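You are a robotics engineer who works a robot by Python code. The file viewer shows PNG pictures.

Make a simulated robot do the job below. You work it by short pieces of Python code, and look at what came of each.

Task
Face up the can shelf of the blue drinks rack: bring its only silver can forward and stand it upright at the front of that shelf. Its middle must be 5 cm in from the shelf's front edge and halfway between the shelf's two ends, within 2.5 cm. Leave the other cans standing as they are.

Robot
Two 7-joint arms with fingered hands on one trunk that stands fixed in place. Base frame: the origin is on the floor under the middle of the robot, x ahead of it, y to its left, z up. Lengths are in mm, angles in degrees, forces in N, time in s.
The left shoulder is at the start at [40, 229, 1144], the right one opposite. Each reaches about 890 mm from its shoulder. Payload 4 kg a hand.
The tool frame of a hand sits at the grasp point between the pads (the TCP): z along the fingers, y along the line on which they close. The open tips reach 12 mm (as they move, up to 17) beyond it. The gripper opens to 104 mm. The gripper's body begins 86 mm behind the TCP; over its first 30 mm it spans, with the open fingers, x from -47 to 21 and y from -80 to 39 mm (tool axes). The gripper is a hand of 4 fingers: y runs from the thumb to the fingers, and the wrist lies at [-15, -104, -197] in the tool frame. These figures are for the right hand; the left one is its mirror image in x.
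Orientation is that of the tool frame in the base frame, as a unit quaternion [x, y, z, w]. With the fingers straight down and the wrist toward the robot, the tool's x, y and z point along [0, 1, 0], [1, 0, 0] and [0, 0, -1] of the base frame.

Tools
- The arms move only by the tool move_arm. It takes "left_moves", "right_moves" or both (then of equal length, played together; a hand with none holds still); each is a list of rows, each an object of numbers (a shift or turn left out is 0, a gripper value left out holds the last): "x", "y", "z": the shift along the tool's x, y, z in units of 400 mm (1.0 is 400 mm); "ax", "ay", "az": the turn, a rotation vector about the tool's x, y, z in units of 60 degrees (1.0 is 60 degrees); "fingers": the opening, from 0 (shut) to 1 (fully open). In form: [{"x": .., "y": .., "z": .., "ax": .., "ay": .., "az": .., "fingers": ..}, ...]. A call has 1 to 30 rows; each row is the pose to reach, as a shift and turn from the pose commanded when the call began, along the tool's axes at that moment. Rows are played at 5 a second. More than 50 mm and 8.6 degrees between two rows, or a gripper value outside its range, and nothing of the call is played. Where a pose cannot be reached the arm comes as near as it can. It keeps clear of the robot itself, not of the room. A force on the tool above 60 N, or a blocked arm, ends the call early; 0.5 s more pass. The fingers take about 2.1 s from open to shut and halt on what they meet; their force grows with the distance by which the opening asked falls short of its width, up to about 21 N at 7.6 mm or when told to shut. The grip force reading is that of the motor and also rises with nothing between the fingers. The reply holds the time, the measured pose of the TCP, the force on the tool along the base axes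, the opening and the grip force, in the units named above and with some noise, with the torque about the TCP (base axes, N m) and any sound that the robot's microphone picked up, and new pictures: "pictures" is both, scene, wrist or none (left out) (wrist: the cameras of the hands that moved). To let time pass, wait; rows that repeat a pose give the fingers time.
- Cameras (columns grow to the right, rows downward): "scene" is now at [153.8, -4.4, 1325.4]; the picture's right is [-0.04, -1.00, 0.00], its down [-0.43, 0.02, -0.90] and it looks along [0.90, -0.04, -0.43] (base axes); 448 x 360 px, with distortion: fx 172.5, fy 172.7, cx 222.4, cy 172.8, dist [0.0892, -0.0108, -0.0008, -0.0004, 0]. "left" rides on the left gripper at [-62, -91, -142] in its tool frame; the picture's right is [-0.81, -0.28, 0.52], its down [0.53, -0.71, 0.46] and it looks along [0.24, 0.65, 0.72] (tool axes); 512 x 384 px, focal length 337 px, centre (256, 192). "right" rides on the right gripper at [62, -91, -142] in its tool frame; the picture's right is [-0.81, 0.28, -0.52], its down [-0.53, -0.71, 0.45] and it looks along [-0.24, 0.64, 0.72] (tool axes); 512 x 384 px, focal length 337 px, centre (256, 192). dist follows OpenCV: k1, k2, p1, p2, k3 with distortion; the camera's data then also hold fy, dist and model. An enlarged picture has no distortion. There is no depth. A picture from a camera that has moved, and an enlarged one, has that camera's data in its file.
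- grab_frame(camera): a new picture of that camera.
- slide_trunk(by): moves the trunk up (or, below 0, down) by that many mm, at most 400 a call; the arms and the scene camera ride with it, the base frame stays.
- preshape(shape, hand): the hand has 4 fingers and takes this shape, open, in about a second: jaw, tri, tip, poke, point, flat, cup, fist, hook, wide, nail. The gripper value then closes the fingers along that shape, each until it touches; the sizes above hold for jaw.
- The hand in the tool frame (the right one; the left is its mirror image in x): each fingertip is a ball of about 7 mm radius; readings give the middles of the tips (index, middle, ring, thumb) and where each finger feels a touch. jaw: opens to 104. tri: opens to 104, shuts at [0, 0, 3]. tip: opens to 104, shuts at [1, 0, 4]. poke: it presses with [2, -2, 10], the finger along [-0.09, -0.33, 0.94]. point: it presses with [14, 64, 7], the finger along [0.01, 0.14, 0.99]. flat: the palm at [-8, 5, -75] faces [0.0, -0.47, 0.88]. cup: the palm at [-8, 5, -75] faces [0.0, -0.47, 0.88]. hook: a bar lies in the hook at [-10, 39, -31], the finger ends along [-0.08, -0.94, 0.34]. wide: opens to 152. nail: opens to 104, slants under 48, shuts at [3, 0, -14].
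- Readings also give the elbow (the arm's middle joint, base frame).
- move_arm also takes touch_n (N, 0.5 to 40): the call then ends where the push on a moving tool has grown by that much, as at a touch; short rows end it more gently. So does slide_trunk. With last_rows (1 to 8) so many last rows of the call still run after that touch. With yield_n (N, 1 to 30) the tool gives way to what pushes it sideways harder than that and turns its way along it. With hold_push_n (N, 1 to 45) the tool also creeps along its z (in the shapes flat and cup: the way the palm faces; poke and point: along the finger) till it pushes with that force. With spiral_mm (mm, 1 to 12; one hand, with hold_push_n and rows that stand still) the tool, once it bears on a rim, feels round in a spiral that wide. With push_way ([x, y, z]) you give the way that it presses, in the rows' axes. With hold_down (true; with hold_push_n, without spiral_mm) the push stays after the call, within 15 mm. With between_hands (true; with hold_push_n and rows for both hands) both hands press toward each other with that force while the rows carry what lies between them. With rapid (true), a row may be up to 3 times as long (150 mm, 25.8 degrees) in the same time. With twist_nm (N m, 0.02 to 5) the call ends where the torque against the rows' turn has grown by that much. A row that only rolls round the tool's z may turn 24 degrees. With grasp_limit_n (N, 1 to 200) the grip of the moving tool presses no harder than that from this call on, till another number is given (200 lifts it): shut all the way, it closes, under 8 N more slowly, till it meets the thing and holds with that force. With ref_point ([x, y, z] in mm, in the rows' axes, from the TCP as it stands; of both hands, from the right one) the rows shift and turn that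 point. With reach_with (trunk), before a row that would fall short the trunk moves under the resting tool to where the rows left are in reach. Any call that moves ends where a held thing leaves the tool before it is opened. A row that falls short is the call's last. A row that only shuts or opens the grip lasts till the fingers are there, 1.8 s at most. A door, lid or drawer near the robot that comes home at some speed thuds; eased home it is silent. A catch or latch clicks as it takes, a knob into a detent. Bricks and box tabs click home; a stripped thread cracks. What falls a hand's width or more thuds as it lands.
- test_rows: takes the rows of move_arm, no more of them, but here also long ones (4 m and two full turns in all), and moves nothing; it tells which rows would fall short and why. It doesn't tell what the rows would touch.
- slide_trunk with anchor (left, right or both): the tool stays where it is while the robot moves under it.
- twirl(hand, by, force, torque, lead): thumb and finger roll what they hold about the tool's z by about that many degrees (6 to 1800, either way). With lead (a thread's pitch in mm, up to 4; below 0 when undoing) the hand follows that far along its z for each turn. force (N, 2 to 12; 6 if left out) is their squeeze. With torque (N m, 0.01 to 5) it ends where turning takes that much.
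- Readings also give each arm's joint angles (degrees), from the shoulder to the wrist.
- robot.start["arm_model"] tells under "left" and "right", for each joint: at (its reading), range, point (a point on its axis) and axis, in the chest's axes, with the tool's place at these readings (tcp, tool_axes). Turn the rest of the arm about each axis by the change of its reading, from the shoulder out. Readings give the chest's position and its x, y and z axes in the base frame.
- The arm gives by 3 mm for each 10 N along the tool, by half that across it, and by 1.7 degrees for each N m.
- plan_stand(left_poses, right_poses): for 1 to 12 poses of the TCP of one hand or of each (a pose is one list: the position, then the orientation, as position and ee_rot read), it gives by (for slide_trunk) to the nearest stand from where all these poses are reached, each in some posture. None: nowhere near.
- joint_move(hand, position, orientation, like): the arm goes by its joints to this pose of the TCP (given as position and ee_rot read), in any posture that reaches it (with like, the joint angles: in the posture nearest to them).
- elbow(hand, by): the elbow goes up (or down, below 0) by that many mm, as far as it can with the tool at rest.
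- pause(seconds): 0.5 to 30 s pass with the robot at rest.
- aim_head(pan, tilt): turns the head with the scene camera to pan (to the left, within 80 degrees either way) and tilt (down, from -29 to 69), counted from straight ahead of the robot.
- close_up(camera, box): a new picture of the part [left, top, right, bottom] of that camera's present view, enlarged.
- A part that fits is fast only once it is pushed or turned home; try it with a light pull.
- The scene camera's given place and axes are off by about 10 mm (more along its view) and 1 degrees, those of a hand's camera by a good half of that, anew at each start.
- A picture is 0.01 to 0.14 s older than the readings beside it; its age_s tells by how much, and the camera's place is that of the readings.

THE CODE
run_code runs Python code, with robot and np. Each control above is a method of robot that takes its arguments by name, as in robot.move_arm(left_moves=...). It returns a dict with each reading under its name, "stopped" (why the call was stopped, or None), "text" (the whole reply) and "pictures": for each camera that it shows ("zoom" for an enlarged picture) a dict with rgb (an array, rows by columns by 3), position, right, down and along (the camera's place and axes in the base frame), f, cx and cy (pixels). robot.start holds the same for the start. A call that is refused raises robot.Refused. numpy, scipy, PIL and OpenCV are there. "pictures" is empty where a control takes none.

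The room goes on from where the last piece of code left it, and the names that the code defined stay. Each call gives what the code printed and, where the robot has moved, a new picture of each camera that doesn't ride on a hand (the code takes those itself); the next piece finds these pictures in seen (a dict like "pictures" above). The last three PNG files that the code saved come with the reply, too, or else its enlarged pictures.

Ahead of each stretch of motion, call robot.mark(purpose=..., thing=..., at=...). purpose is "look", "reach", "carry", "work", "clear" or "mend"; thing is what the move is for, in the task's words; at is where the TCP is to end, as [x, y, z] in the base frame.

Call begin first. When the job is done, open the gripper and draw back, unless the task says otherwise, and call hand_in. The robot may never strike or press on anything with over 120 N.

Request:
begin()

```text
The code runs in /workdir/runs/start0.
time: 0.0
left_position: [522.4, 29.0, 1254.1]
left_ee_rot: [0.706, 0.708, 0.0, -0.001]
left_force: [-0.2, -0.5, -0.4]
left_wrist_torque: [-0.01, 0.01, -0.03]
left_opening: 103.4
left_grasp_force: 0.1
left_shape: jaw
left_fingertips: [[-5.8, 58.3, 2.7], [11.1, 59.1, 3.9], [27.5, 60.2, 0.7], [0.3, -58.9, 1.6]]
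left_joint angles: [111.3, 16.3, -61.9, 89.6, 72.6, -112.4, 65.8]
left_elbow: [349.7, 301.7, 1279.6]
right_position: [381.8, -356.4, 1220.5]
right_ee_rot: [0.708, 0.706, -0.001, 0.0]
right_force: [-0.1, -0.9, 0.5]
right_wrist_torque: [0.0, 0.0, -0.02]
right_opening: 103.8
right_grasp_force: 0.1
right_shape: jaw
right_fingertips: [[5.8, 57.6, 3.4], [-11.2, 58.6, 4.1], [-28.4, 58.4, 0.1], [0.8, -58.8, 2.6]]
right_joint angles: [93.2, 70.8, -33.4, 120.6, -87.6, 115.8, -135.2]
right_elbow: [167.7, -551.7, 1176.6]
trunk travel left (down, up): [-350.0, 157.0]
chest position: [15.4, 0.6, 1142.9]
chest axes: [[0.9999, 0.0, -0.0135], [0.0, 1.0, 0.0], [0.0135, 0.0, 0.9999]]
head pan, tilt: [-2.4, 24.7]
at 0 s; pictures: scene
```

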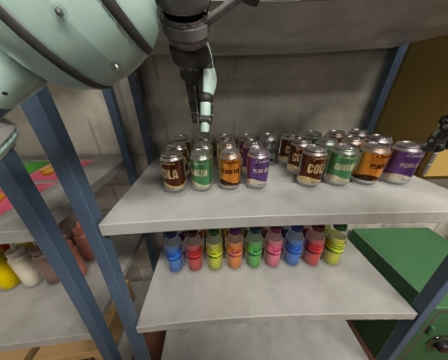

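```python
import numpy as np, cv2
from PIL import Image
s=robot.start
print(s.keys())
print(s['arm_model'])
p=s['pictures']['scene']; print({k:v for k,v in p.items() if k!='rgb'})
def save(p,n,sc=1):
    im=Image.fromarray(p['rgb'])
    if sc!=1: im=im.resize((im.width*sc,im.height*sc),Image.LANCZOS)
    im.save(n)
z=robot.close_up(camera='scene',box=[150,110,300,210]); save(z['pictures']['zoom'],'a.png')
print(z['text'])
z2=robot.close_up(camera='scene',box=[260,105,440,210]); save(z2['pictures']['zoom'],'b.png')
save(p,'c.png',3)
```

```text
dict_keys(['stopped', 'text', 'time', 'left_position', 'left_ee_rot', 'left_force', 'left_wrist_torque', 'left_opening', 'left_grasp_force', 'left_shape', 'left_fingertips', 'left_joint angles', 'left_elbow', 'right_position', 'right_ee_rot', 'right_force', 'right_wrist_torque', 'right_opening', 'right_grasp_force', 'right_shape', 'right_fingertips', 'right_joint angles', 'right_elbow', 'trunk travel left (down, up)', 'chest position', 'chest axes', 'head pan, tilt', 'pictures', 'arm_model'])
{'left': {'at': [111.31, 16.32, -61.9, 89.56, 72.64, -112.38, 65.83], 'range': [[-66.0, 170.0], [-23.0, 147.0], [-147.0, 147.0], [2.0, 144.0], [-164.0, 164.0], [-115.0, 115.0], [-172.0, 172.0]], 'point': [[24.5, 158.0, 0.7], [24.5, 228.9, 0.7], [116.5, 258.0, 38.0], [332.5, 300.0, 141.1], [365.6, 223.5, 205.7], [378.3, 42.4, 319.9], [412.6, 42.5, 276.9]], 'axis': [[0.0, -1.0, 0.0], [-0.3759, 0.0, 0.9267], [-0.8893, -0.281, -0.3608], [0.4543, -0.4521, -0.7676], [-0.0595, 0.8443, -0.5325], [-0.7128, -0.4094, -0.5695], [-0.6235, -0.0019, 0.7818]], 'slides': [False, False, False, False, False, False, False], 'tcp': [488.2, 27.8, 125.6], 'tool_axes': [[-0.0011, 1.0, 0.0016], [0.9996, 0.001, 0.0275], [0.0275, 0.0016, -0.9996]]}, 'right': {'at': [93.18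, 70.77, -33.42, 120.58, -87.61, 115.8, -135.15], 'range': [[-66.0, 170.0], [-23.0, 147.0], [-147.0, 147.0], [2.0, 144.0], [-164.0, 164.0], [-115.0, 115.0], [-172.0, 172.0]], 'point': [[24.5, -157.9, 0.7], [24.5, -228.9, 0.7], [58.5, -326.5, 3.1], [151.8, -548.6, 35.0], [190.7, -506.3, 123.3], [240.1, -369.7, 281.2], [274.3, -369.9, 238.1]], 'axis': [[0.0, -1.0, 0.0], [0.0689, 0.0, -0.9976], [0.3286, -0.9442, 0.0227], [-0.8242, -0.2749, 0.4952], [0.23, 0.6366, 0.7361], [-0.5515, 0.7085, -0.4404], [0.6218, -0.0027, -0.7832]], 'slides': [False, False, False, False, False, False, False], 'tcp': [349.5, -355.4, 86.6], 'tool_axes': [[0.0011, 1.0, -0.0026], [0.9997, -0.0011, 0.0253], [0.0253, -0.0026, -0.9997]]}}
{'position': array([ 153.8,   -4.4, 1325.4]), 'right': array([-4.110e-02, -9.992e-01,  5.000e-04]), 'down': array([-0.429 ,  0.0172, -0.9031]), 'along': array([ 0.9024, -0.0373, -0.4293]), 'f': 172.5, 'cx': 222.4, 'cy': 172.8, 'fy': 172.7, 'dist': array([ 0.0892, -0.0108, -0.0008, -0.0004,  0.    ]), 'model': 'radial', 'age_s': 0.034}
3.04 times; it has an f, cx and cy of its own
at 0 s; pictures: a.png, b.png, c.png
```

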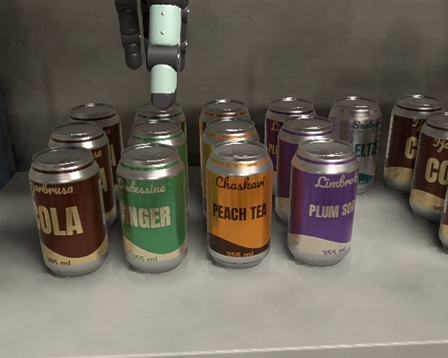

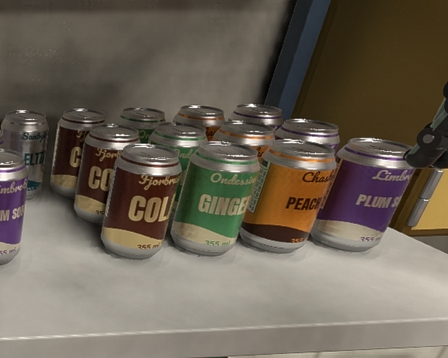

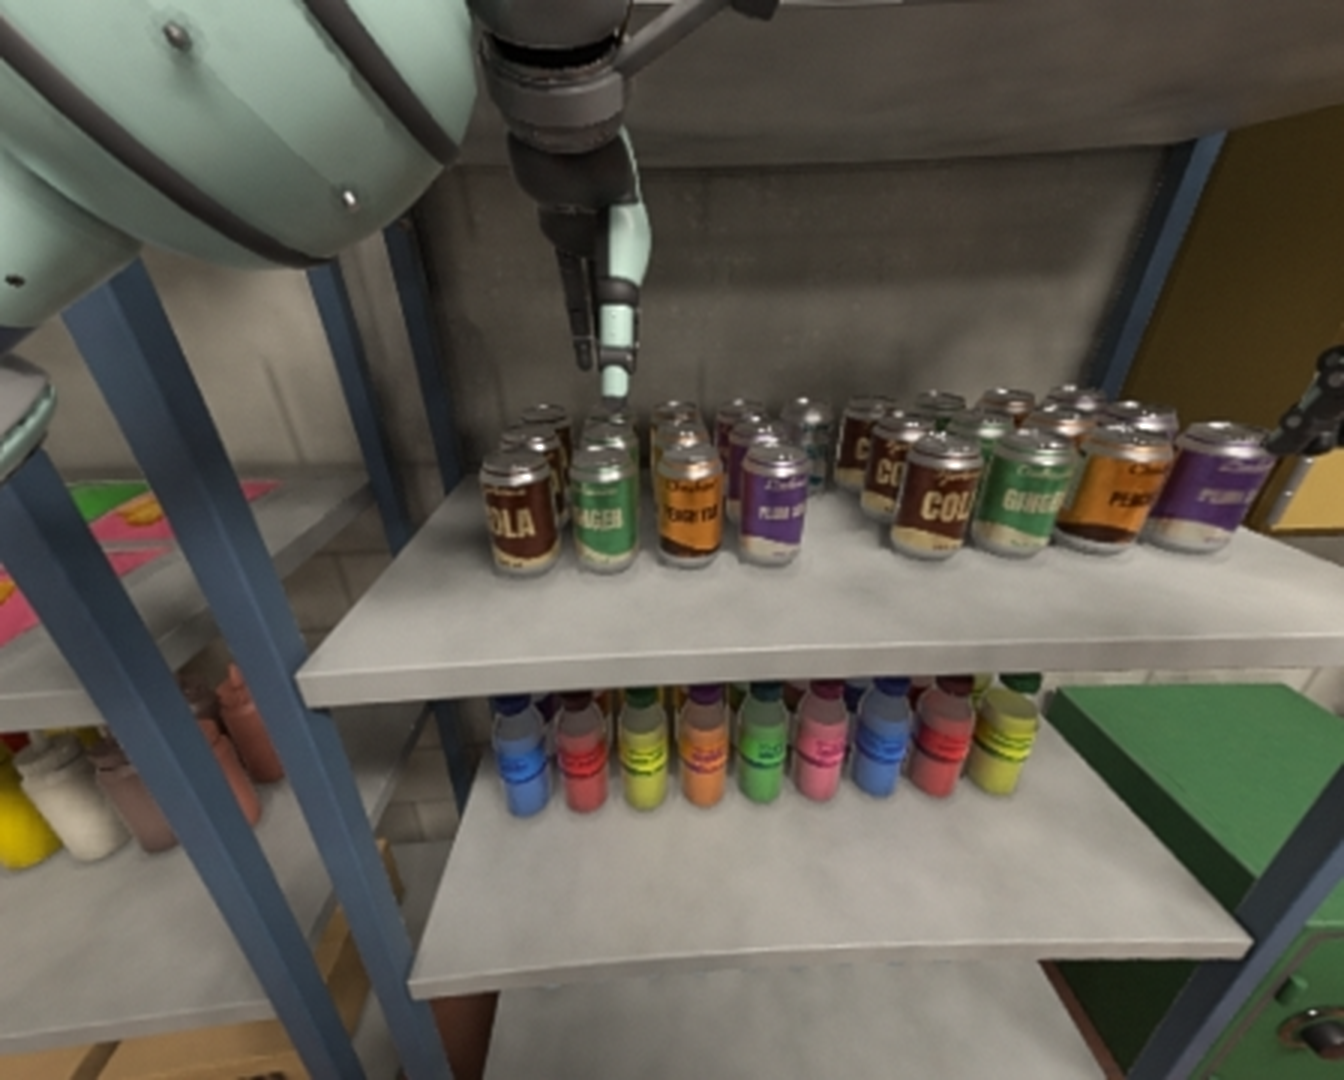

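```python
L0=robot.grab_frame(camera='left')['pictures']['left']; R0=robot.grab_frame(camera='right')['pictures']['right']
for p in (L0,R0): print({k:v for k,v in p.items() if k!='rgb'})
save(L0,'a.png',2); save(R0,'b.png',2)
z=robot.close_up(camera='scene',box=[235,120,310,180]); save(z['pictures']['zoom'],'c.png',2); Z0=z['pictures']['zoom']
print({k:v for k,v in Z0.items() if k!='rgb'})
S0=s['pictures']['scene']
```

```text
{'position': array([ 432.2,  -34.5, 1396.4]), 'right': array([-0.275 , -0.8102, -0.5176]), 'down': array([-0.7132,  0.5329, -0.4553]), 'along': array([ 0.6447,  0.2439, -0.7244]), 'f': 337.2, 'cx': 256.0, 'cy': 192.0, 'age_s': 0.032}
{'position': array([ 292.7, -292.7, 1361.9]), 'right': array([ 0.2756, -0.8092,  0.5188]), 'down': array([-0.7145, -0.5335, -0.4525]), 'along': array([ 0.643 , -0.246 , -0.7253]), 'f': 337.2, 'cx': 256.0, 'cy': 192.0, 'age_s': 0.027}
{'position': array([ 153.8,   -4.4, 1325.4]), 'right': array([-4.110e-02, -9.992e-01,  5.000e-04]), 'down': array([-0.429 ,  0.0172, -0.9031]), 'along': array([ 0.9024, -0.0373, -0.4293]), 'f': 1040.7, 'cx': -72.6, 'cy': 315.2, 'age_s': 0.034}
at 0 s; pictures: a.png, b.png, c.png
```

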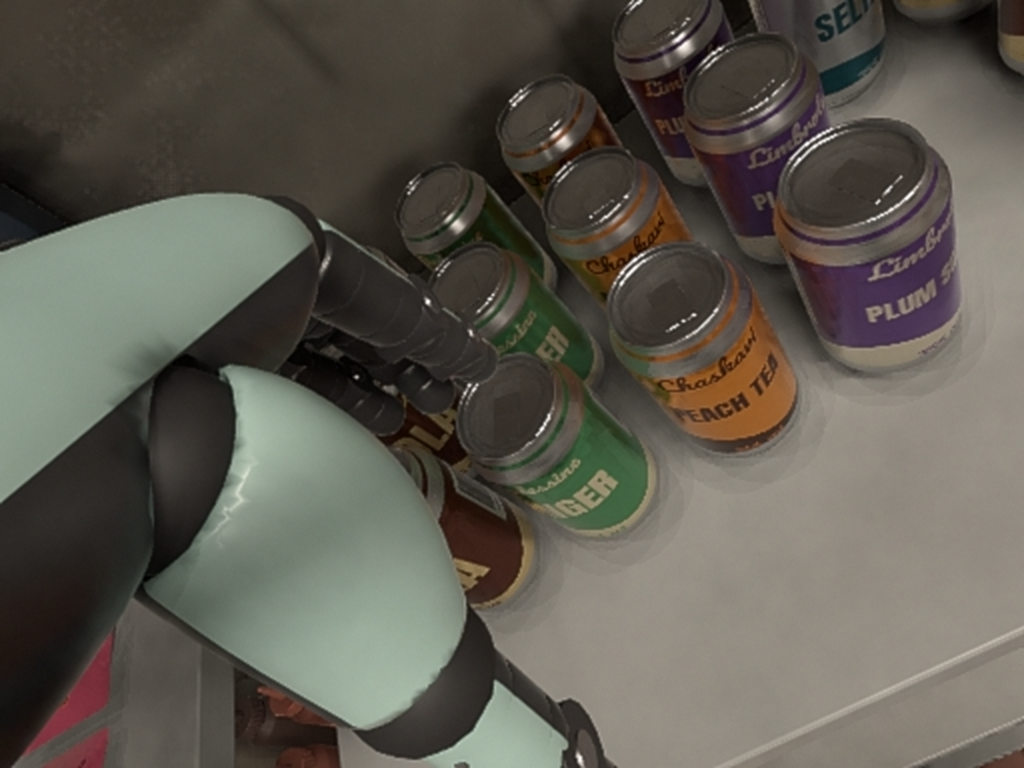

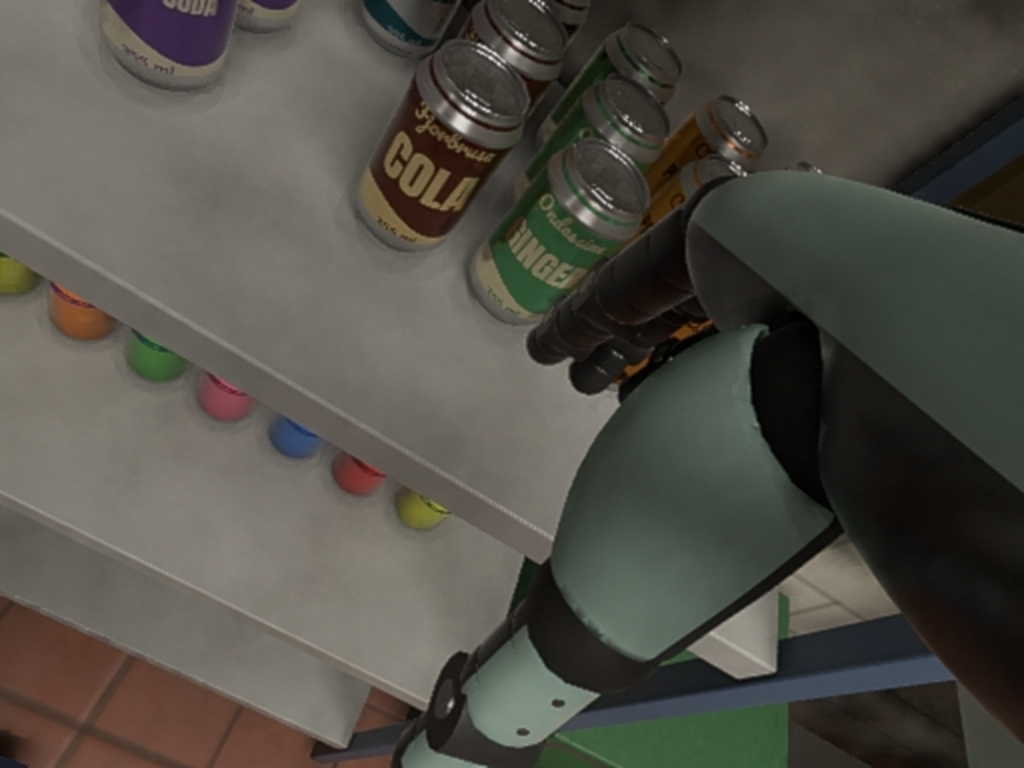

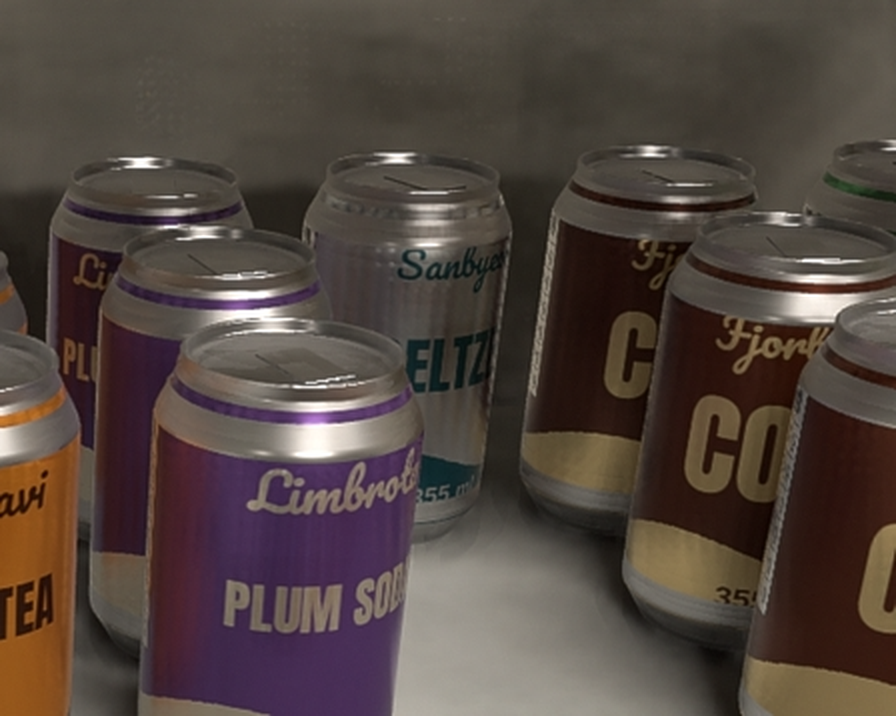

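```python
def ray(p,u,v):
    if p.get('dist') is not None and np.any(p['dist']):
        K=np.array([[p['f'],0,p['cx']],[0,p.get('fy',p['f']),p['cy']],[0,0,1]])
        x,y=cv2.undistortPointsIter(np.array([[[u,v]]],float),K,np.array(p['dist']),None,None,(3,100,1e-9))[0,0]
    else:
        x=(u-p['cx'])/p['f']; y=(v-p['cy'])/p.get('fy',p['f'])
    d=p['along']+x*p['right']+y*p['down']
    return np.array(p['position'],float),d/np.linalg.norm(d)
def proj(p,P):
    P=np.atleast_2d(P)-p['position']
    x=P@p['right']/(P@p['along']); y=P@p['down']/(P@p['along'])
    if p.get('dist') is not None:
        k1,k2,p1,p2,k3=p['dist']; r2=x*x+y*y; c=1+k1*r2+k2*r2*r2+k3*r2**3
        x,y=x*c+2*p1*x*y+p2*(r2+2*x*x), y*c+p1*(r2+2*y*y)+2*p2*x*y
    return np.stack([p['f']*x+p['cx'],p.get('fy',p['f'])*y+p['cy']],1)
def tri(rs):
    A=np.zeros((3,3));b=np.zeros(3)
    for o,d in rs:
        M=np.eye(3)-np.outer(d,d);A+=M;b+=M@o
    P=np.linalg.solve(A,b)
    return P,[np.linalg.norm(np.cross(P-o,d)) for o,d in rs]
def onz(p,u,v,z):
    o,d=ray(p,u,v); return o+d*(z-o[2])/d[2]
def cu(cam,box,name,sc=2):
    z=robot.close_up(camera=cam,box=box)['pictures']['zoom']; save(z,name,sc); return z
ZA=cu('scene',[152,125,227,200],'a.png'); ZB=cu('scene',[210,125,285,200],'b.png'); ZC=cu('scene',[275,120,365,195],'c.png')
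for z in (ZA,ZB,ZC): print(z['rgb'].shape,z['f'],z['cx'],z['cy'])
```

```text
(358, 448, 3) 829.9 379.7 227.7
(358, 448, 3) 829.9 104.8 227.7
(358, 448, 3) 837.0 -230.9 251.5
at 0 s; pictures: a.png, b.png, c.png
```

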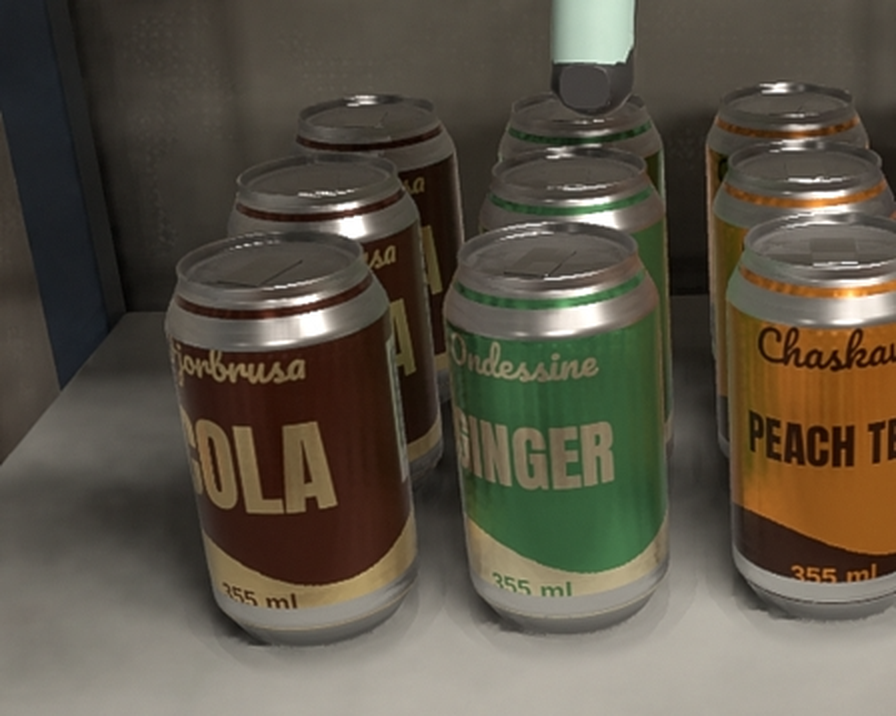

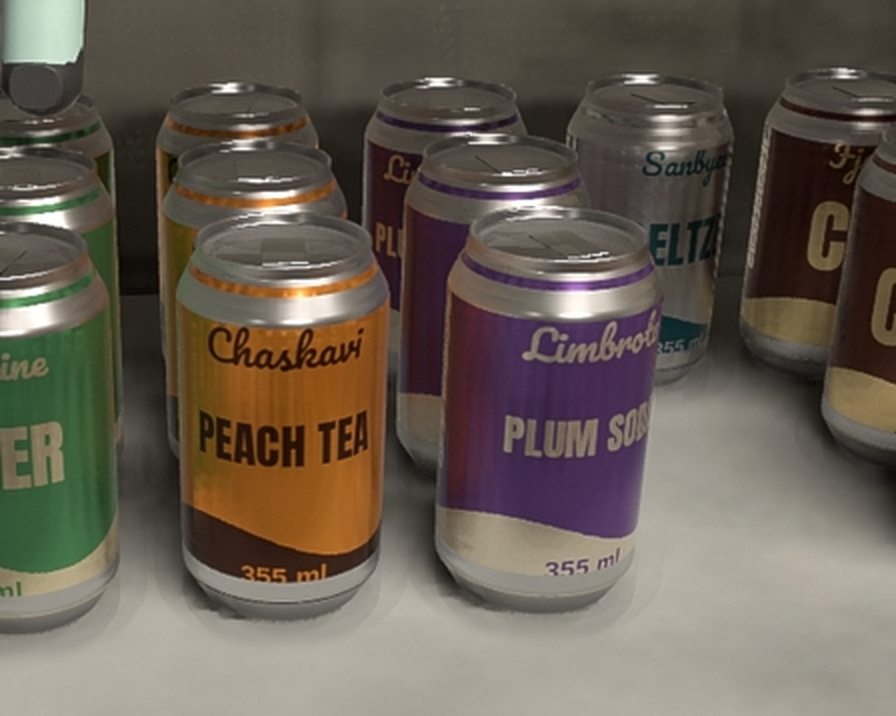

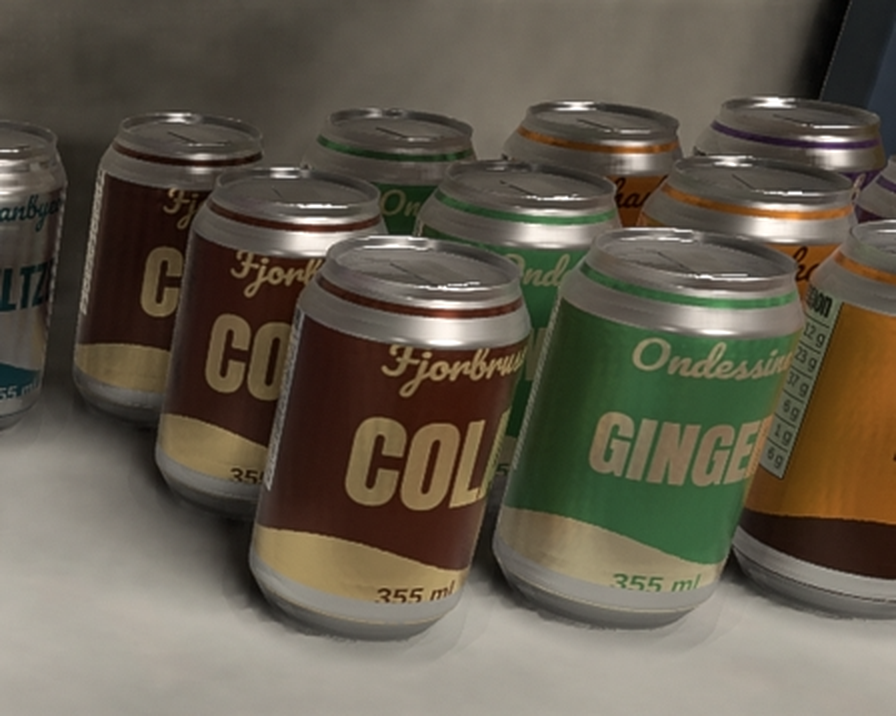

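```python
def r2(p,u,v,sc=2): return ray(p,(u+.5)/sc-.5,(v+.5)/sc-.5)
obs={
'plumF':[(ZB,560,237),(L0,857,175)],
'plumM':[(ZB,500,156),(L0,743,79)],
'plumB':[(ZB,448,94),(L0,664,17)],
'peachF':[(ZB,285,241),(L0,670,297)],
'peachM':[(ZB,255,163),(L0,591,193)],
'peachB':[(ZB,236,100),(L0,541,113)],
'gingF':[(ZA,548,252),(L0,507,405)],
'gingM':[(ZA,570,169),(L0,468,284)],
'cola2F':[(ZC,424,266),(R0,482,80)],
'ging2F':[(ZC,694,257),(R0,603,177)],
'ging2M':[(ZC,529,181),(R0,634,108)],
'ging2B':[(ZC,398,125),(R0,648,55)],
'peach2B':[(ZC,602,117),(R0,738,124)],
}
for k,o in obs.items():
    P,e=tri([r2(*a) for a in o]); print(k,P.round(1),np.round(e,1))
ZD=cu('scene',[90,190,180,262],'a.png'); ZE=cu('scene',[358,170,448,242],'b.png'); ZF=cu('scene',[340,265,448,350],'c.png')
```

```text
plumF [ 625.1 -126.1 1171.2] [2.4 2.4]
plumM [ 714.9 -125.8 1171.6] [2.5 2.5]
plumB [ 796.1 -122.  1174.5] [1.9 1.9]
peachF [ 623.2  -42.3 1172.5] [3.7 3.7]
peachM [ 709.9  -38.9 1172.4] [3.9 3.9]
peachB [ 795.8  -38.7 1173.5] [2.3 2.3]
gingF [ 622.    42.6 1171.8] [4.3 4.3]
gingM [ 707.3   40.4 1172.5] [3.3 3.3]
cola2F [ 614.  -282.1 1178.3] [0. 0.]
ging2F [ 609.3 -359.4 1180.9] [0.7 0.7]
ging2M [ 698.5 -363.4 1179.5] [1.3 1.3]
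ging2B [ 779.8 -360.4 1178.8] [2.8 2.8]
peach2B [ 784.2 -442.6 1180.8] [2.2 2.2]
at 0 s; pictures: a.png, b.png, c.png
```

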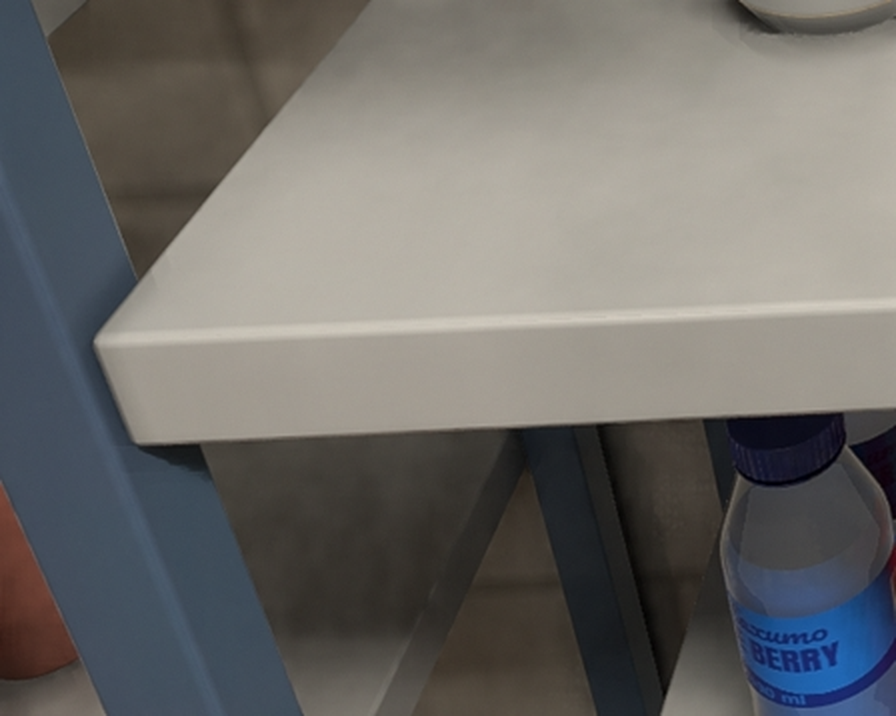

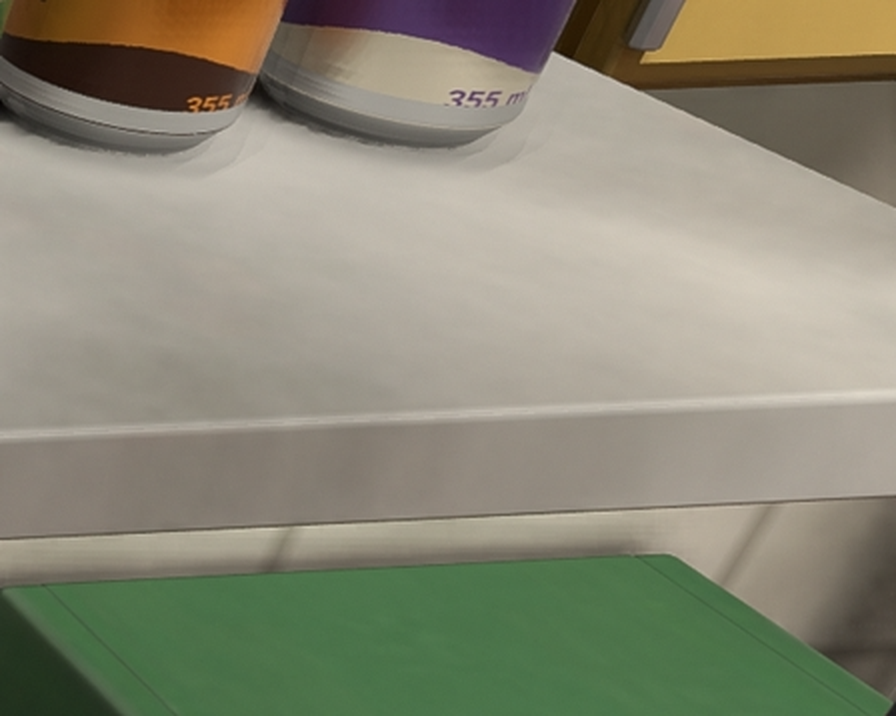

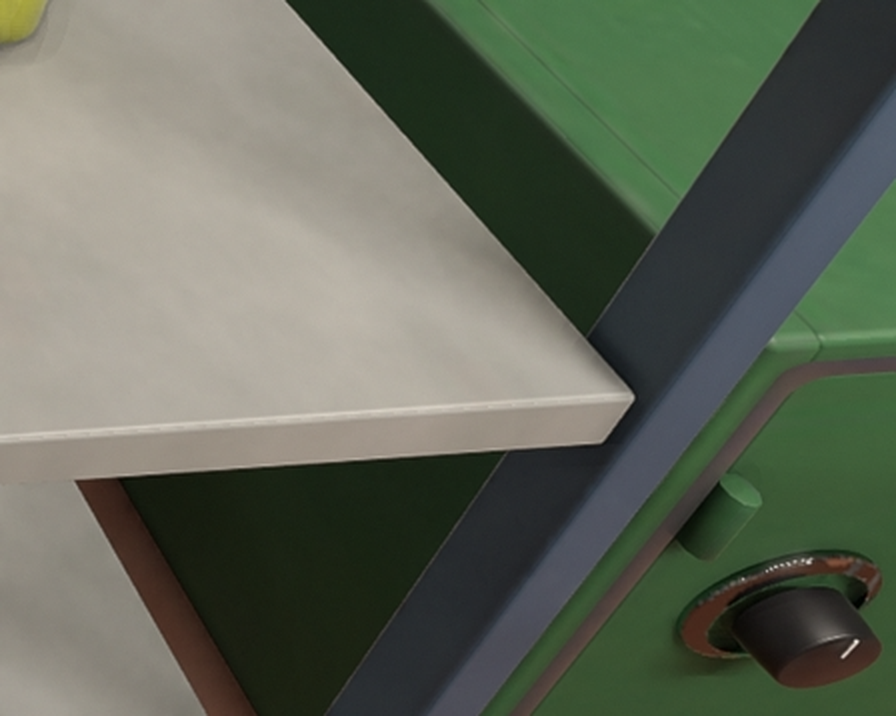

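```python
ZG=cu('scene',[200,0,330,70],'a.png'); ZH=cu('right',[290,270,420,370],'b.png'); ZI=cu('left',[300,270,512,384],'c.png')
for z in (ZG,ZH,ZI): print(z['rgb'].shape,z['f'],z['cx'],z['cy'])
```

```text
(358, 448, 3) 624.6 78.5 630.6
(384, 512, 3) 1295.0 -124.2 -299.5
(384, 512, 3) 814.4 -106.3 -79.7
at 0 s; pictures: a.png, b.png, c.png
```

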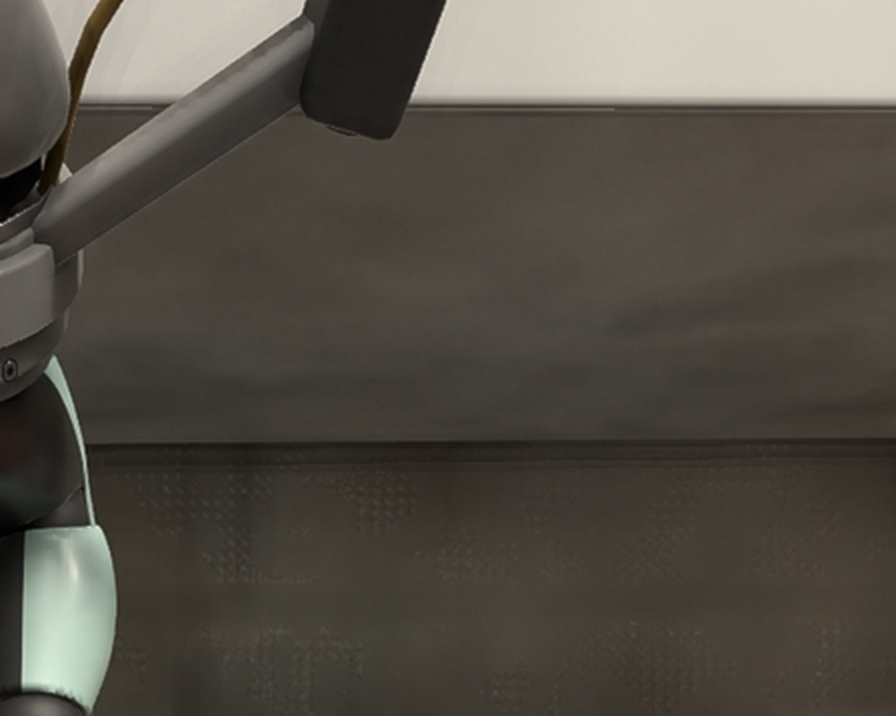

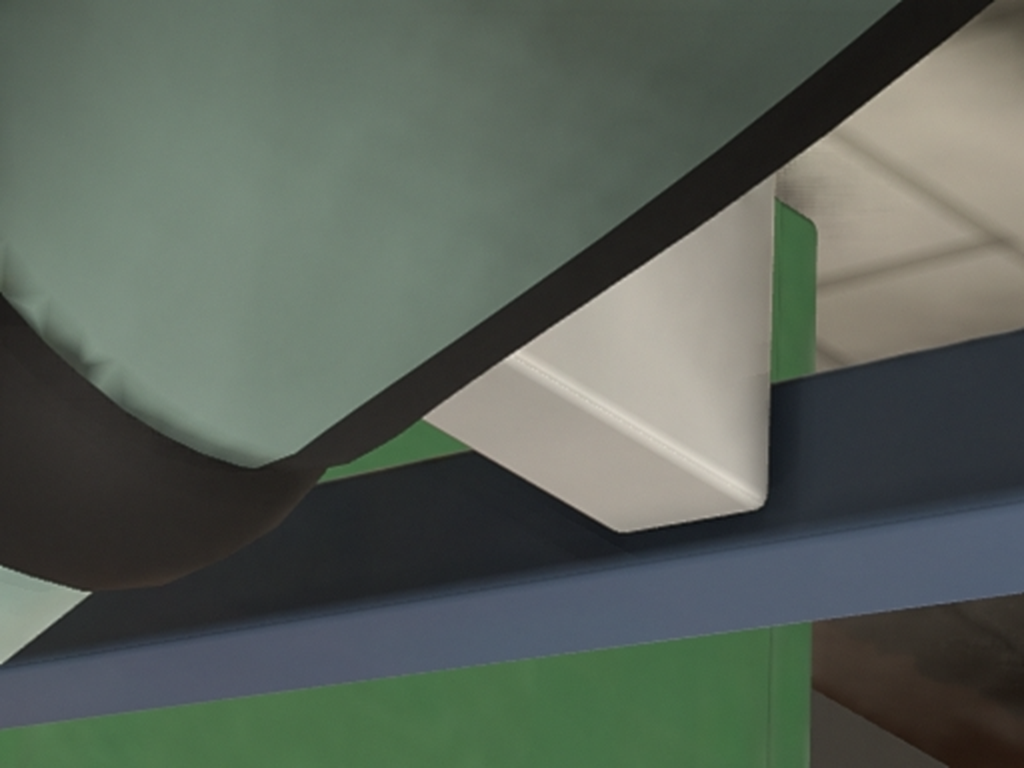

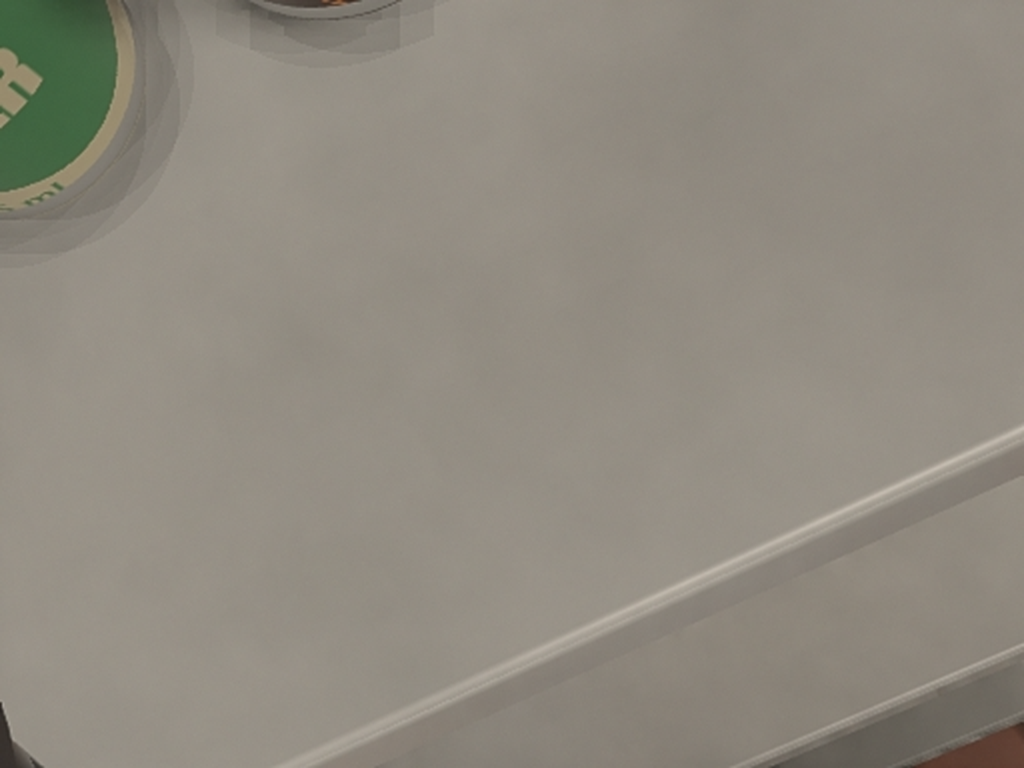

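```python
from scipy.optimize import least_squares
from scipy.spatial.transform import Rotation as Rot
def camkey(p):
    return 0 if abs(p['position'][0]-153.8)<1 else (1 if abs(p['position'][0]-432.2)<2 else 2)
def corr(p,c):
    q=dict(p); Rm=Rot.from_rotvec(np.radians(c[3:])).as_matrix()
    q['position']=p['position']+c[:3]
    for k in('right','down','along'): q[k]=Rm@p[k]
    return q
names=list(obs.keys())
# edges
front=[(ZD,105,341),(ZD,500,322),(ZD,890,303),(ZE,5,433),(ZE,450,413),(ZE,890,394),(ZI,310,760),(ZI,660,598),(ZI,1020,433),(R0,5,211),(R0,280,377),(R0,548,538),(ZH,520,357),(ZH,755,498)]
frontb=[(ZD,140,444),(ZD,720,419),(ZE,5,538),(ZE,890,497),(ZH,430,422),(ZH,620,533),(ZI,460,762),(ZI,1020,463)]
left=[(ZD,96,340),(ZD,235,165),(ZD,370,3),(ZA,2,466),(ZA,126,314)]
right=[(ZE,560,53),(ZE,890,207),(ZH,777,180),(ZH,767,495)]
def unpack(x):
    C=x[:18].reshape(3,6); zs,xf,yl,yr,yaw,th,h=x[18:25]; xy=x[25:].reshape(-1,2); return C,zs,xf,yl,yr,yaw,th,h,xy
def linres(p,u,v,P,D):
    o,d=r2(p,u,v); n=np.cross(d,D); n/=np.linalg.norm(n)
    dist=np.linalg.norm(np.cross(P-o,D))/np.linalg.norm(np.cross(d,D))
    return (P-o)@n/dist*337
def res(x):
    C,zs,xf,yl,yr,yaw,th,h,xy=unpack(x); r=[]
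    ex=np.array([np.cos(yaw),np.sin(yaw),0]); ey=np.array([-np.sin(yaw),np.cos(yaw),0])
    cc=lambda p:corr(p,C[camkey(p)])
    for i,k in enumerate(names):
        for p,u,v in obs[k]:
            q=proj(cc(p),[*xy[i],zs+h])[0]; r+=list((q-np.array([(u+.5)/2-.5,(v+.5)/2-.5]))*337/p['f']/0.8)
    O=np.array([xf,0,zs])
    for p,u,v in front: r.append(linres(cc(p),u,v,O,ey)/0.7)
    for p,u,v in frontb: r.append(linres(cc(p),u,v,O-[0,0,th],ey)/0.7)
    for p,u,v in left: r.append(linres(cc(p),u,v,O+yl*ey,ex)/0.7)
    for p,u,v in right: r.append(linres(cc(p),u,v,O+yr*ey,ex)/0.7)
    q=proj(cc(ZA),[463.5,29.3,1252.5])[0]; r+=list((q-np.array([296,38]))*337/830/2)
    r+=list(C[0,:3]/7)+list(C[0,3:]/0.7)+list(C[1,:3]/4)+list(C[1,3:]/0.4)+list(C[2,:3]/4)+list(C[2,3:]/0.4)
    r.append((h-122)/2)
    return np.array(r)
x0=np.r_[np.zeros(18),1052,450,200,-600,0,25,122,np.array([tri([r2(*a) for a in obs[k]])[0][:2] for k in names]).ravel()]
sol=least_squares(res,x0); C,zs,xf,yl,yr,yaw,th,h,xy=unpack(sol.x)
print(C.round(2)); print(zs,xf,yl,yr,np.degrees(yaw),th,h); print(dict(zip(names,xy.round(1).tolist()))); print(sol.fun.round(1))
cov=np.linalg.inv(sol.jac.T@sol.jac); print(np.sqrt(np.diag(cov))[18:27].round(2))
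cc=lambda p:corr(p,C[camkey(p)])
def oz(p,u,v,z,sc=2): return onz(cc(p),(u+.5)/sc-.5,(v+.5)/sc-.5,z)
for n,a in dict(silver=(Z0,412,171),plumB=(Z0,152,175),colaB=(Z0,666,164),colaM=(Z0,790,234)).items(): print(n,oz(*a,zs+h))
print('back-left',oz(ZA,126,313,zs))
for u,v in ((420,104),(890,108)):
    o,d=r2(cc(ZG),u,v); print('upper front',o+d*(xf-o[0])/d[0])
```

```text
[[-4.21 13.3  -0.63  0.56  0.17 -0.1 ]
 [ 1.3   5.93 -6.91  0.31 -0.48 -0.1 ]
 [-2.26 -2.74 -0.9  -0.26 -0.12  0.44]]
1044.8403953937661 482.5438824408468 277.62112492360353 -647.4538073261278 0.8786124893718338 33.33534329755119 121.62708199425606
{'plumF': [627.2, -116.4], 'plumM': [718.0, -116.6], 'plumB': [805.6, -114.7], 'peachF': [627.7, -32.1], 'peachM': [715.6, -28.8], 'peachB': [805.3, -29.5], 'gingF': [627.0, 53.8], 'gingM': [714.5, 51.5], 'cola2F': [632.3, -282.3], 'ging2F': [631.8, -366.1], 'ging2M': [723.8, -368.9], 'ging2B': [806.6, -364.7], 'peach2B': [818.0, -454.2]}
[ 0.1 -0.4  0.   0.1  0.2 -0.2 -0.1  0.1  1.   0.6 -0.5  0.1 -0.6  0.1
  0.3 -0.2 -0.7 -0.2  0.4 -0.1  0.9  0.2 -0.5  0.2 -0.4 -0.9  0.4  0.1
  0.4 -0.3 -0.2  0.2  0.1 -0.5 -0.1  0.1 -0.6  0.4  0.2  0.4 -0.   0.1
  0.   0.   0.5  0.8  0.2 -0.8 -0.5  0.2  0.1  0.4  0.4  0.2 -0.  -0.2
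 -0.1  0.1 -1.8 -1.3 -0.5 -1.   0.2  1.2 -0.3 -0.1 -0.7 -0.  -0.3  0.1
 -0.1  0.   5.6 -1.4  0.1  0.5 -0.1 -0.3 -0.5  0.1  0.8 -0.5  0.2 -0.9
  1.  -0.6  1.9 -0.1  0.8  0.2 -0.1  0.3  1.5 -1.7  0.8 -1.2 -0.3 -0.6
 -0.7 -0.2 -0.6 -0.3  1.1 -0.2]
[3.43 3.39 4.57 7.73 0.01 0.99 1.57 4.79 2.32]
silver [ 811.37013716 -197.94997279 1166.46747739]
plumB [ 812.73878868 -113.75215893 1166.46747739]
colaB [ 814.24641424 -282.30300568 1166.46747739]
colaM [ 726.4868208  -283.40756294 1166.46747739]
back-left [ 910.28244872  283.44978448 1044.84039539]
upper front [ 482.54388244  -60.54040104 1428.1653257 ]
upper front [ 482.54388244 -159.66705034 1427.93805236]
at 0 s; pictures: none, as the robot has not moved
```

```python
ZJ=cu('scene',[110,280,200,352],'a.png'); ZK=cu('scene',[0,80,150,260],'b.png'); ZL=cu('scene',[340,30,448,150],'c.png')
```

```text
at 0 s; pictures: a.png, b.png, c.png
```

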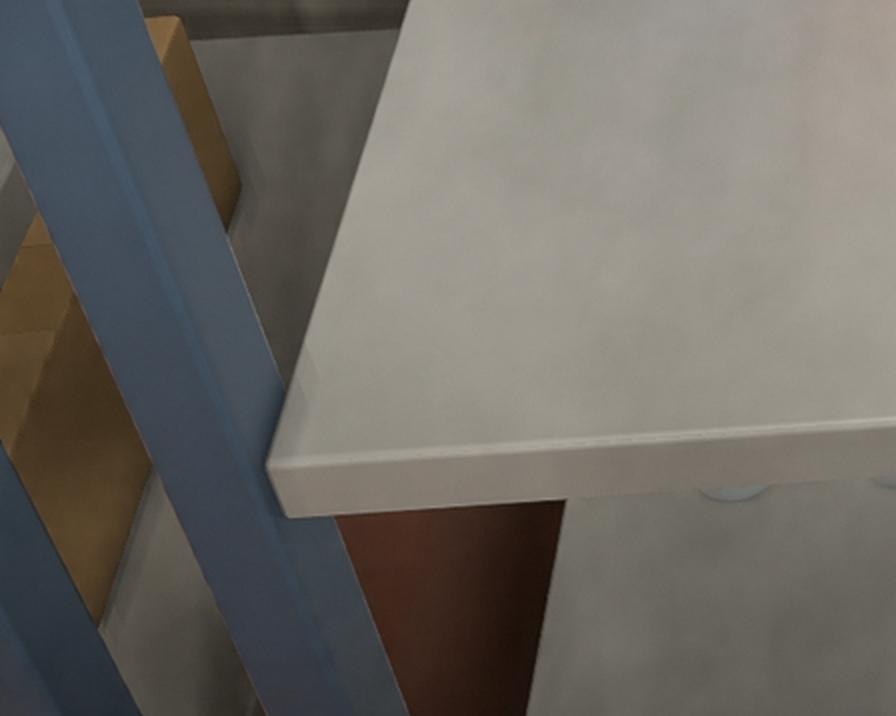

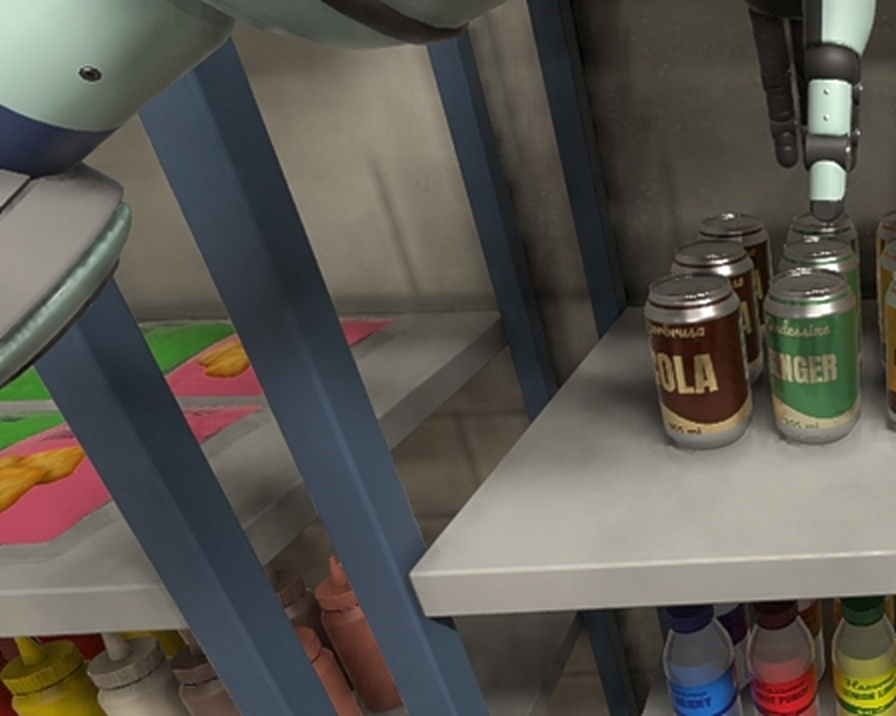

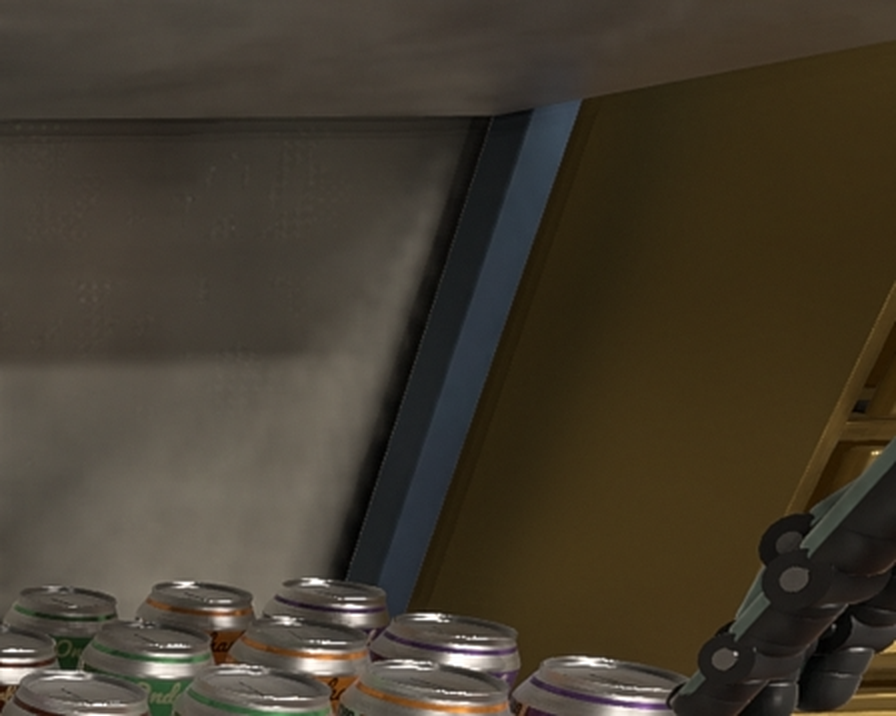

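```python
frontb=[(ZD,140,444),(ZD,720,419),(ZE,5,538),(ZE,890,497),(ZH,430,422),(ZH,620,533)]
lfront=[(ZJ,275,465),(ZJ,890,421),(ZF,5,438),(ZF,625,397),(R0,5,495),(R0,440,703)]
lleft=[(ZJ,267,462),(ZJ,408,3)]
lright=[(ZF,287,2),(ZF,634,396),(R0,523,560),(R0,508,620)]
verts=[[(ZK,233,40),(ZK,426,553),(ZJ,143,2),(ZJ,408,712)],[(ZK,139,112),(ZK,347,712),(ZJ,2,128),(ZJ,267,712)],[(ZF,820,2),(ZF,327,714),(ZH,335,481),(ZH,1020,330)],[(ZL,490,118),(ZL,349,575)],[(ZL,581,100),(ZL,408,608)]]
v0=np.array([[520,278],[480,310],[520,-650],[910,-650],[870,-690]],float)
nb=len(x0)
def res2(x):
    C,zs,xf,yl,yr,yaw,th,h,xy=unpack(x[:nb]); zl=x[nb]; zu=x[nb+1]; dep=x[nb+2]; V=x[nb+3:].reshape(-1,2)
    r=list(res(x[:nb]))
    ex=np.array([np.cos(yaw),np.sin(yaw),0]); ey=np.array([-np.sin(yaw),np.cos(yaw),0]); ez=np.array([0,0,1.])
    cc=lambda p:corr(p,C[camkey(p)])
    O=np.array([xf,0,zl])
    for p,u,v in lfront: r.append(linres(cc(p),u,v,O,ey)/0.7)
    for p,u,v in lleft: r.append(linres(cc(p),u,v,O+yl*ey,ex)/0.7)
    for p,u,v in lright: r.append(linres(cc(p),u,v,O+yr*ey,ex)/0.7)
    O=np.array([xf,0,zu])
    for p,u,v in [(ZG,420,104),(ZG,890,108)]: r.append(linres(cc(p),u,v,O,ey)/0.7)
    for p,u,v in [(ZG,100,443),(ZG,890,437),(ZL,5,120),(ZL,485,116)]: r.append(linres(cc(p),u,v,O+dep*ex,ey)/0.7)
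    for p,u,v in [(ZL,585,98),(ZL,890,41)]: r.append(linres(cc(p),u,v,O+yr*ey,ex)/0.7)
    r.append(linres(cc(ZA),140,312,np.array([xf,0,zs])+dep*ex,ey)/0.7)
    for i,vs in enumerate(verts):
        for p,u,v in vs: r.append(linres(cc(p),u,v,np.r_[V[i],0],ez)/0.7)
    r+=list((V-v0).ravel()/50)
    return np.array(r)
sol=least_squares(res2,np.r_[sol.x[:nb],650,1428,430,v0.ravel()],loss='soft_l1'); C,zs,xf,yl,yr,yaw,th,h,xy=unpack(sol.x[:nb])
print(C.round(2)); print('zs,xf,yl,yr,yaw,th,h',np.round([zs,xf,yl,yr,np.degrees(yaw),th,h],1), sol.x[nb:].round(1)); print(dict(zip(names,xy.round(1).tolist()))); print(sol.fun.round(1))
cc=lambda p:corr(p,C[camkey(p)])
for n,a in dict(silver=(Z0,412,171),plumB=(Z0,152,175),colaB=(Z0,666,164),colaM=(Z0,790,234),colaLF=(ZA,271,263),plumRF=(ZL,600,668),plumRB=(ZL,331,590)).items(): print(n,oz(*a,zs+h).round(1))
ex=np.array([np.cos(yaw),np.sin(yaw),0]); ey=np.array([-np.sin(yaw),np.cos(yaw),0])
print('target',np.array([xf,0,zs])+ey*(yl+yr)/2+50*ex)
```

```text
[[-4.12 14.75 -0.93  0.75  0.22 -0.35]
 [ 2.33  5.06 -6.66  0.22 -0.15  0.1 ]
 [-2.92 -0.55 -1.11  0.15  0.18  0.22]]
zs,xf,yl,yr,yaw,th,h [ 1.0437e+03  4.8270e+02  2.8050e+02 -6.4050e+02  4.0000e-01  3.2900e+01
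  1.2200e+02] [ 627.6 1427.3  436.2  511.4  289.3  477.7  312.6  512.3 -646.6  922.6
 -634.7  894.3 -662.4]
{'plumF': [627.2, -116.9], 'plumM': [717.2, -116.6], 'plumB': [803.8, -114.4], 'peachF': [627.3, -32.5], 'peachM': [714.5, -29.0], 'peachB': [803.1, -29.6], 'gingF': [626.4, 53.4], 'gingM': [713.2, 51.0], 'cola2F': [628.3, -280.3], 'ging2F': [626.6, -363.3], 'ging2M': [717.1, -366.2], 'ging2B': [798.4, -362.0], 'peach2B': [807.7, -450.0]}
[ 0.3 -0.9 -0.   0.2 -0.1 -0.5  0.1  0.1  0.4  0.5 -0.3  0.  -0.3  0.
  0.2 -0.1 -0.8 -0.2  0.4 -0.1  0.5  0.3 -0.3  0.  -0.1 -0.6  0.1  0.1
  0.4  0.  -0.2  0.1 -0.2 -0.5 -0.1  0.4 -0.7  0.3  0.2  0.5  0.   0.1
  0.  -0.1  0.6  1.   0.1 -1.1 -0.2  0.4  0.1  0.   0.2  0.  -0.2 -0.3
 -0.2  0.   0.6  0.  -0.3 -1.   0.2  1.2 -0.2 -0.  -0.4  0.3 -0.3  0.1
  0.1  0.3 -0.3  0.4 -0.1 -0.1 -0.1 -0.1  0.4 -0.4 -0.  -0.7  0.7 -0.6
  2.1 -0.1  1.1  0.3 -0.5  0.6  1.3 -1.7  0.6 -0.4  0.3 -0.7 -0.1 -0.3
  0.4  0.4  0.5  0.  -0.1 -0.3 -0.1  0.3  0.3 -2.7 -0.   0.3  0.3  0.8
  0.6 -1.3 -0.3 -0.   0.3 -0.   0.5  0.1 -0.1  0.1  0.3  0.1  0.8 -1.
 -0.3 -0.5 21.2 -0.2 -0.5 -0.  -0.1 -0.1  0.1  0.5 -0.5  0.2 -0.2 -0.2
  0.2 -0.   0.1 -0.2  0.1  0.3  0.3  0.5  0.6]
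silver [ 807.  -197.7 1165.8]
plumB [ 809.9 -114.2 1165.8]
colaB [ 808.3 -281.1 1165.8]
colaM [ 721.4 -282.  1165.8]
colaLF [ 621.1  134.2 1165.8]
plumRF [ 640.6 -539.8 1165.8]
plumRB [ 809.8 -533.1 1165.8]
target [ 533.97865562 -179.63837273 1043.73751827]
at 0 s; pictures: none, as the robot has not moved
```

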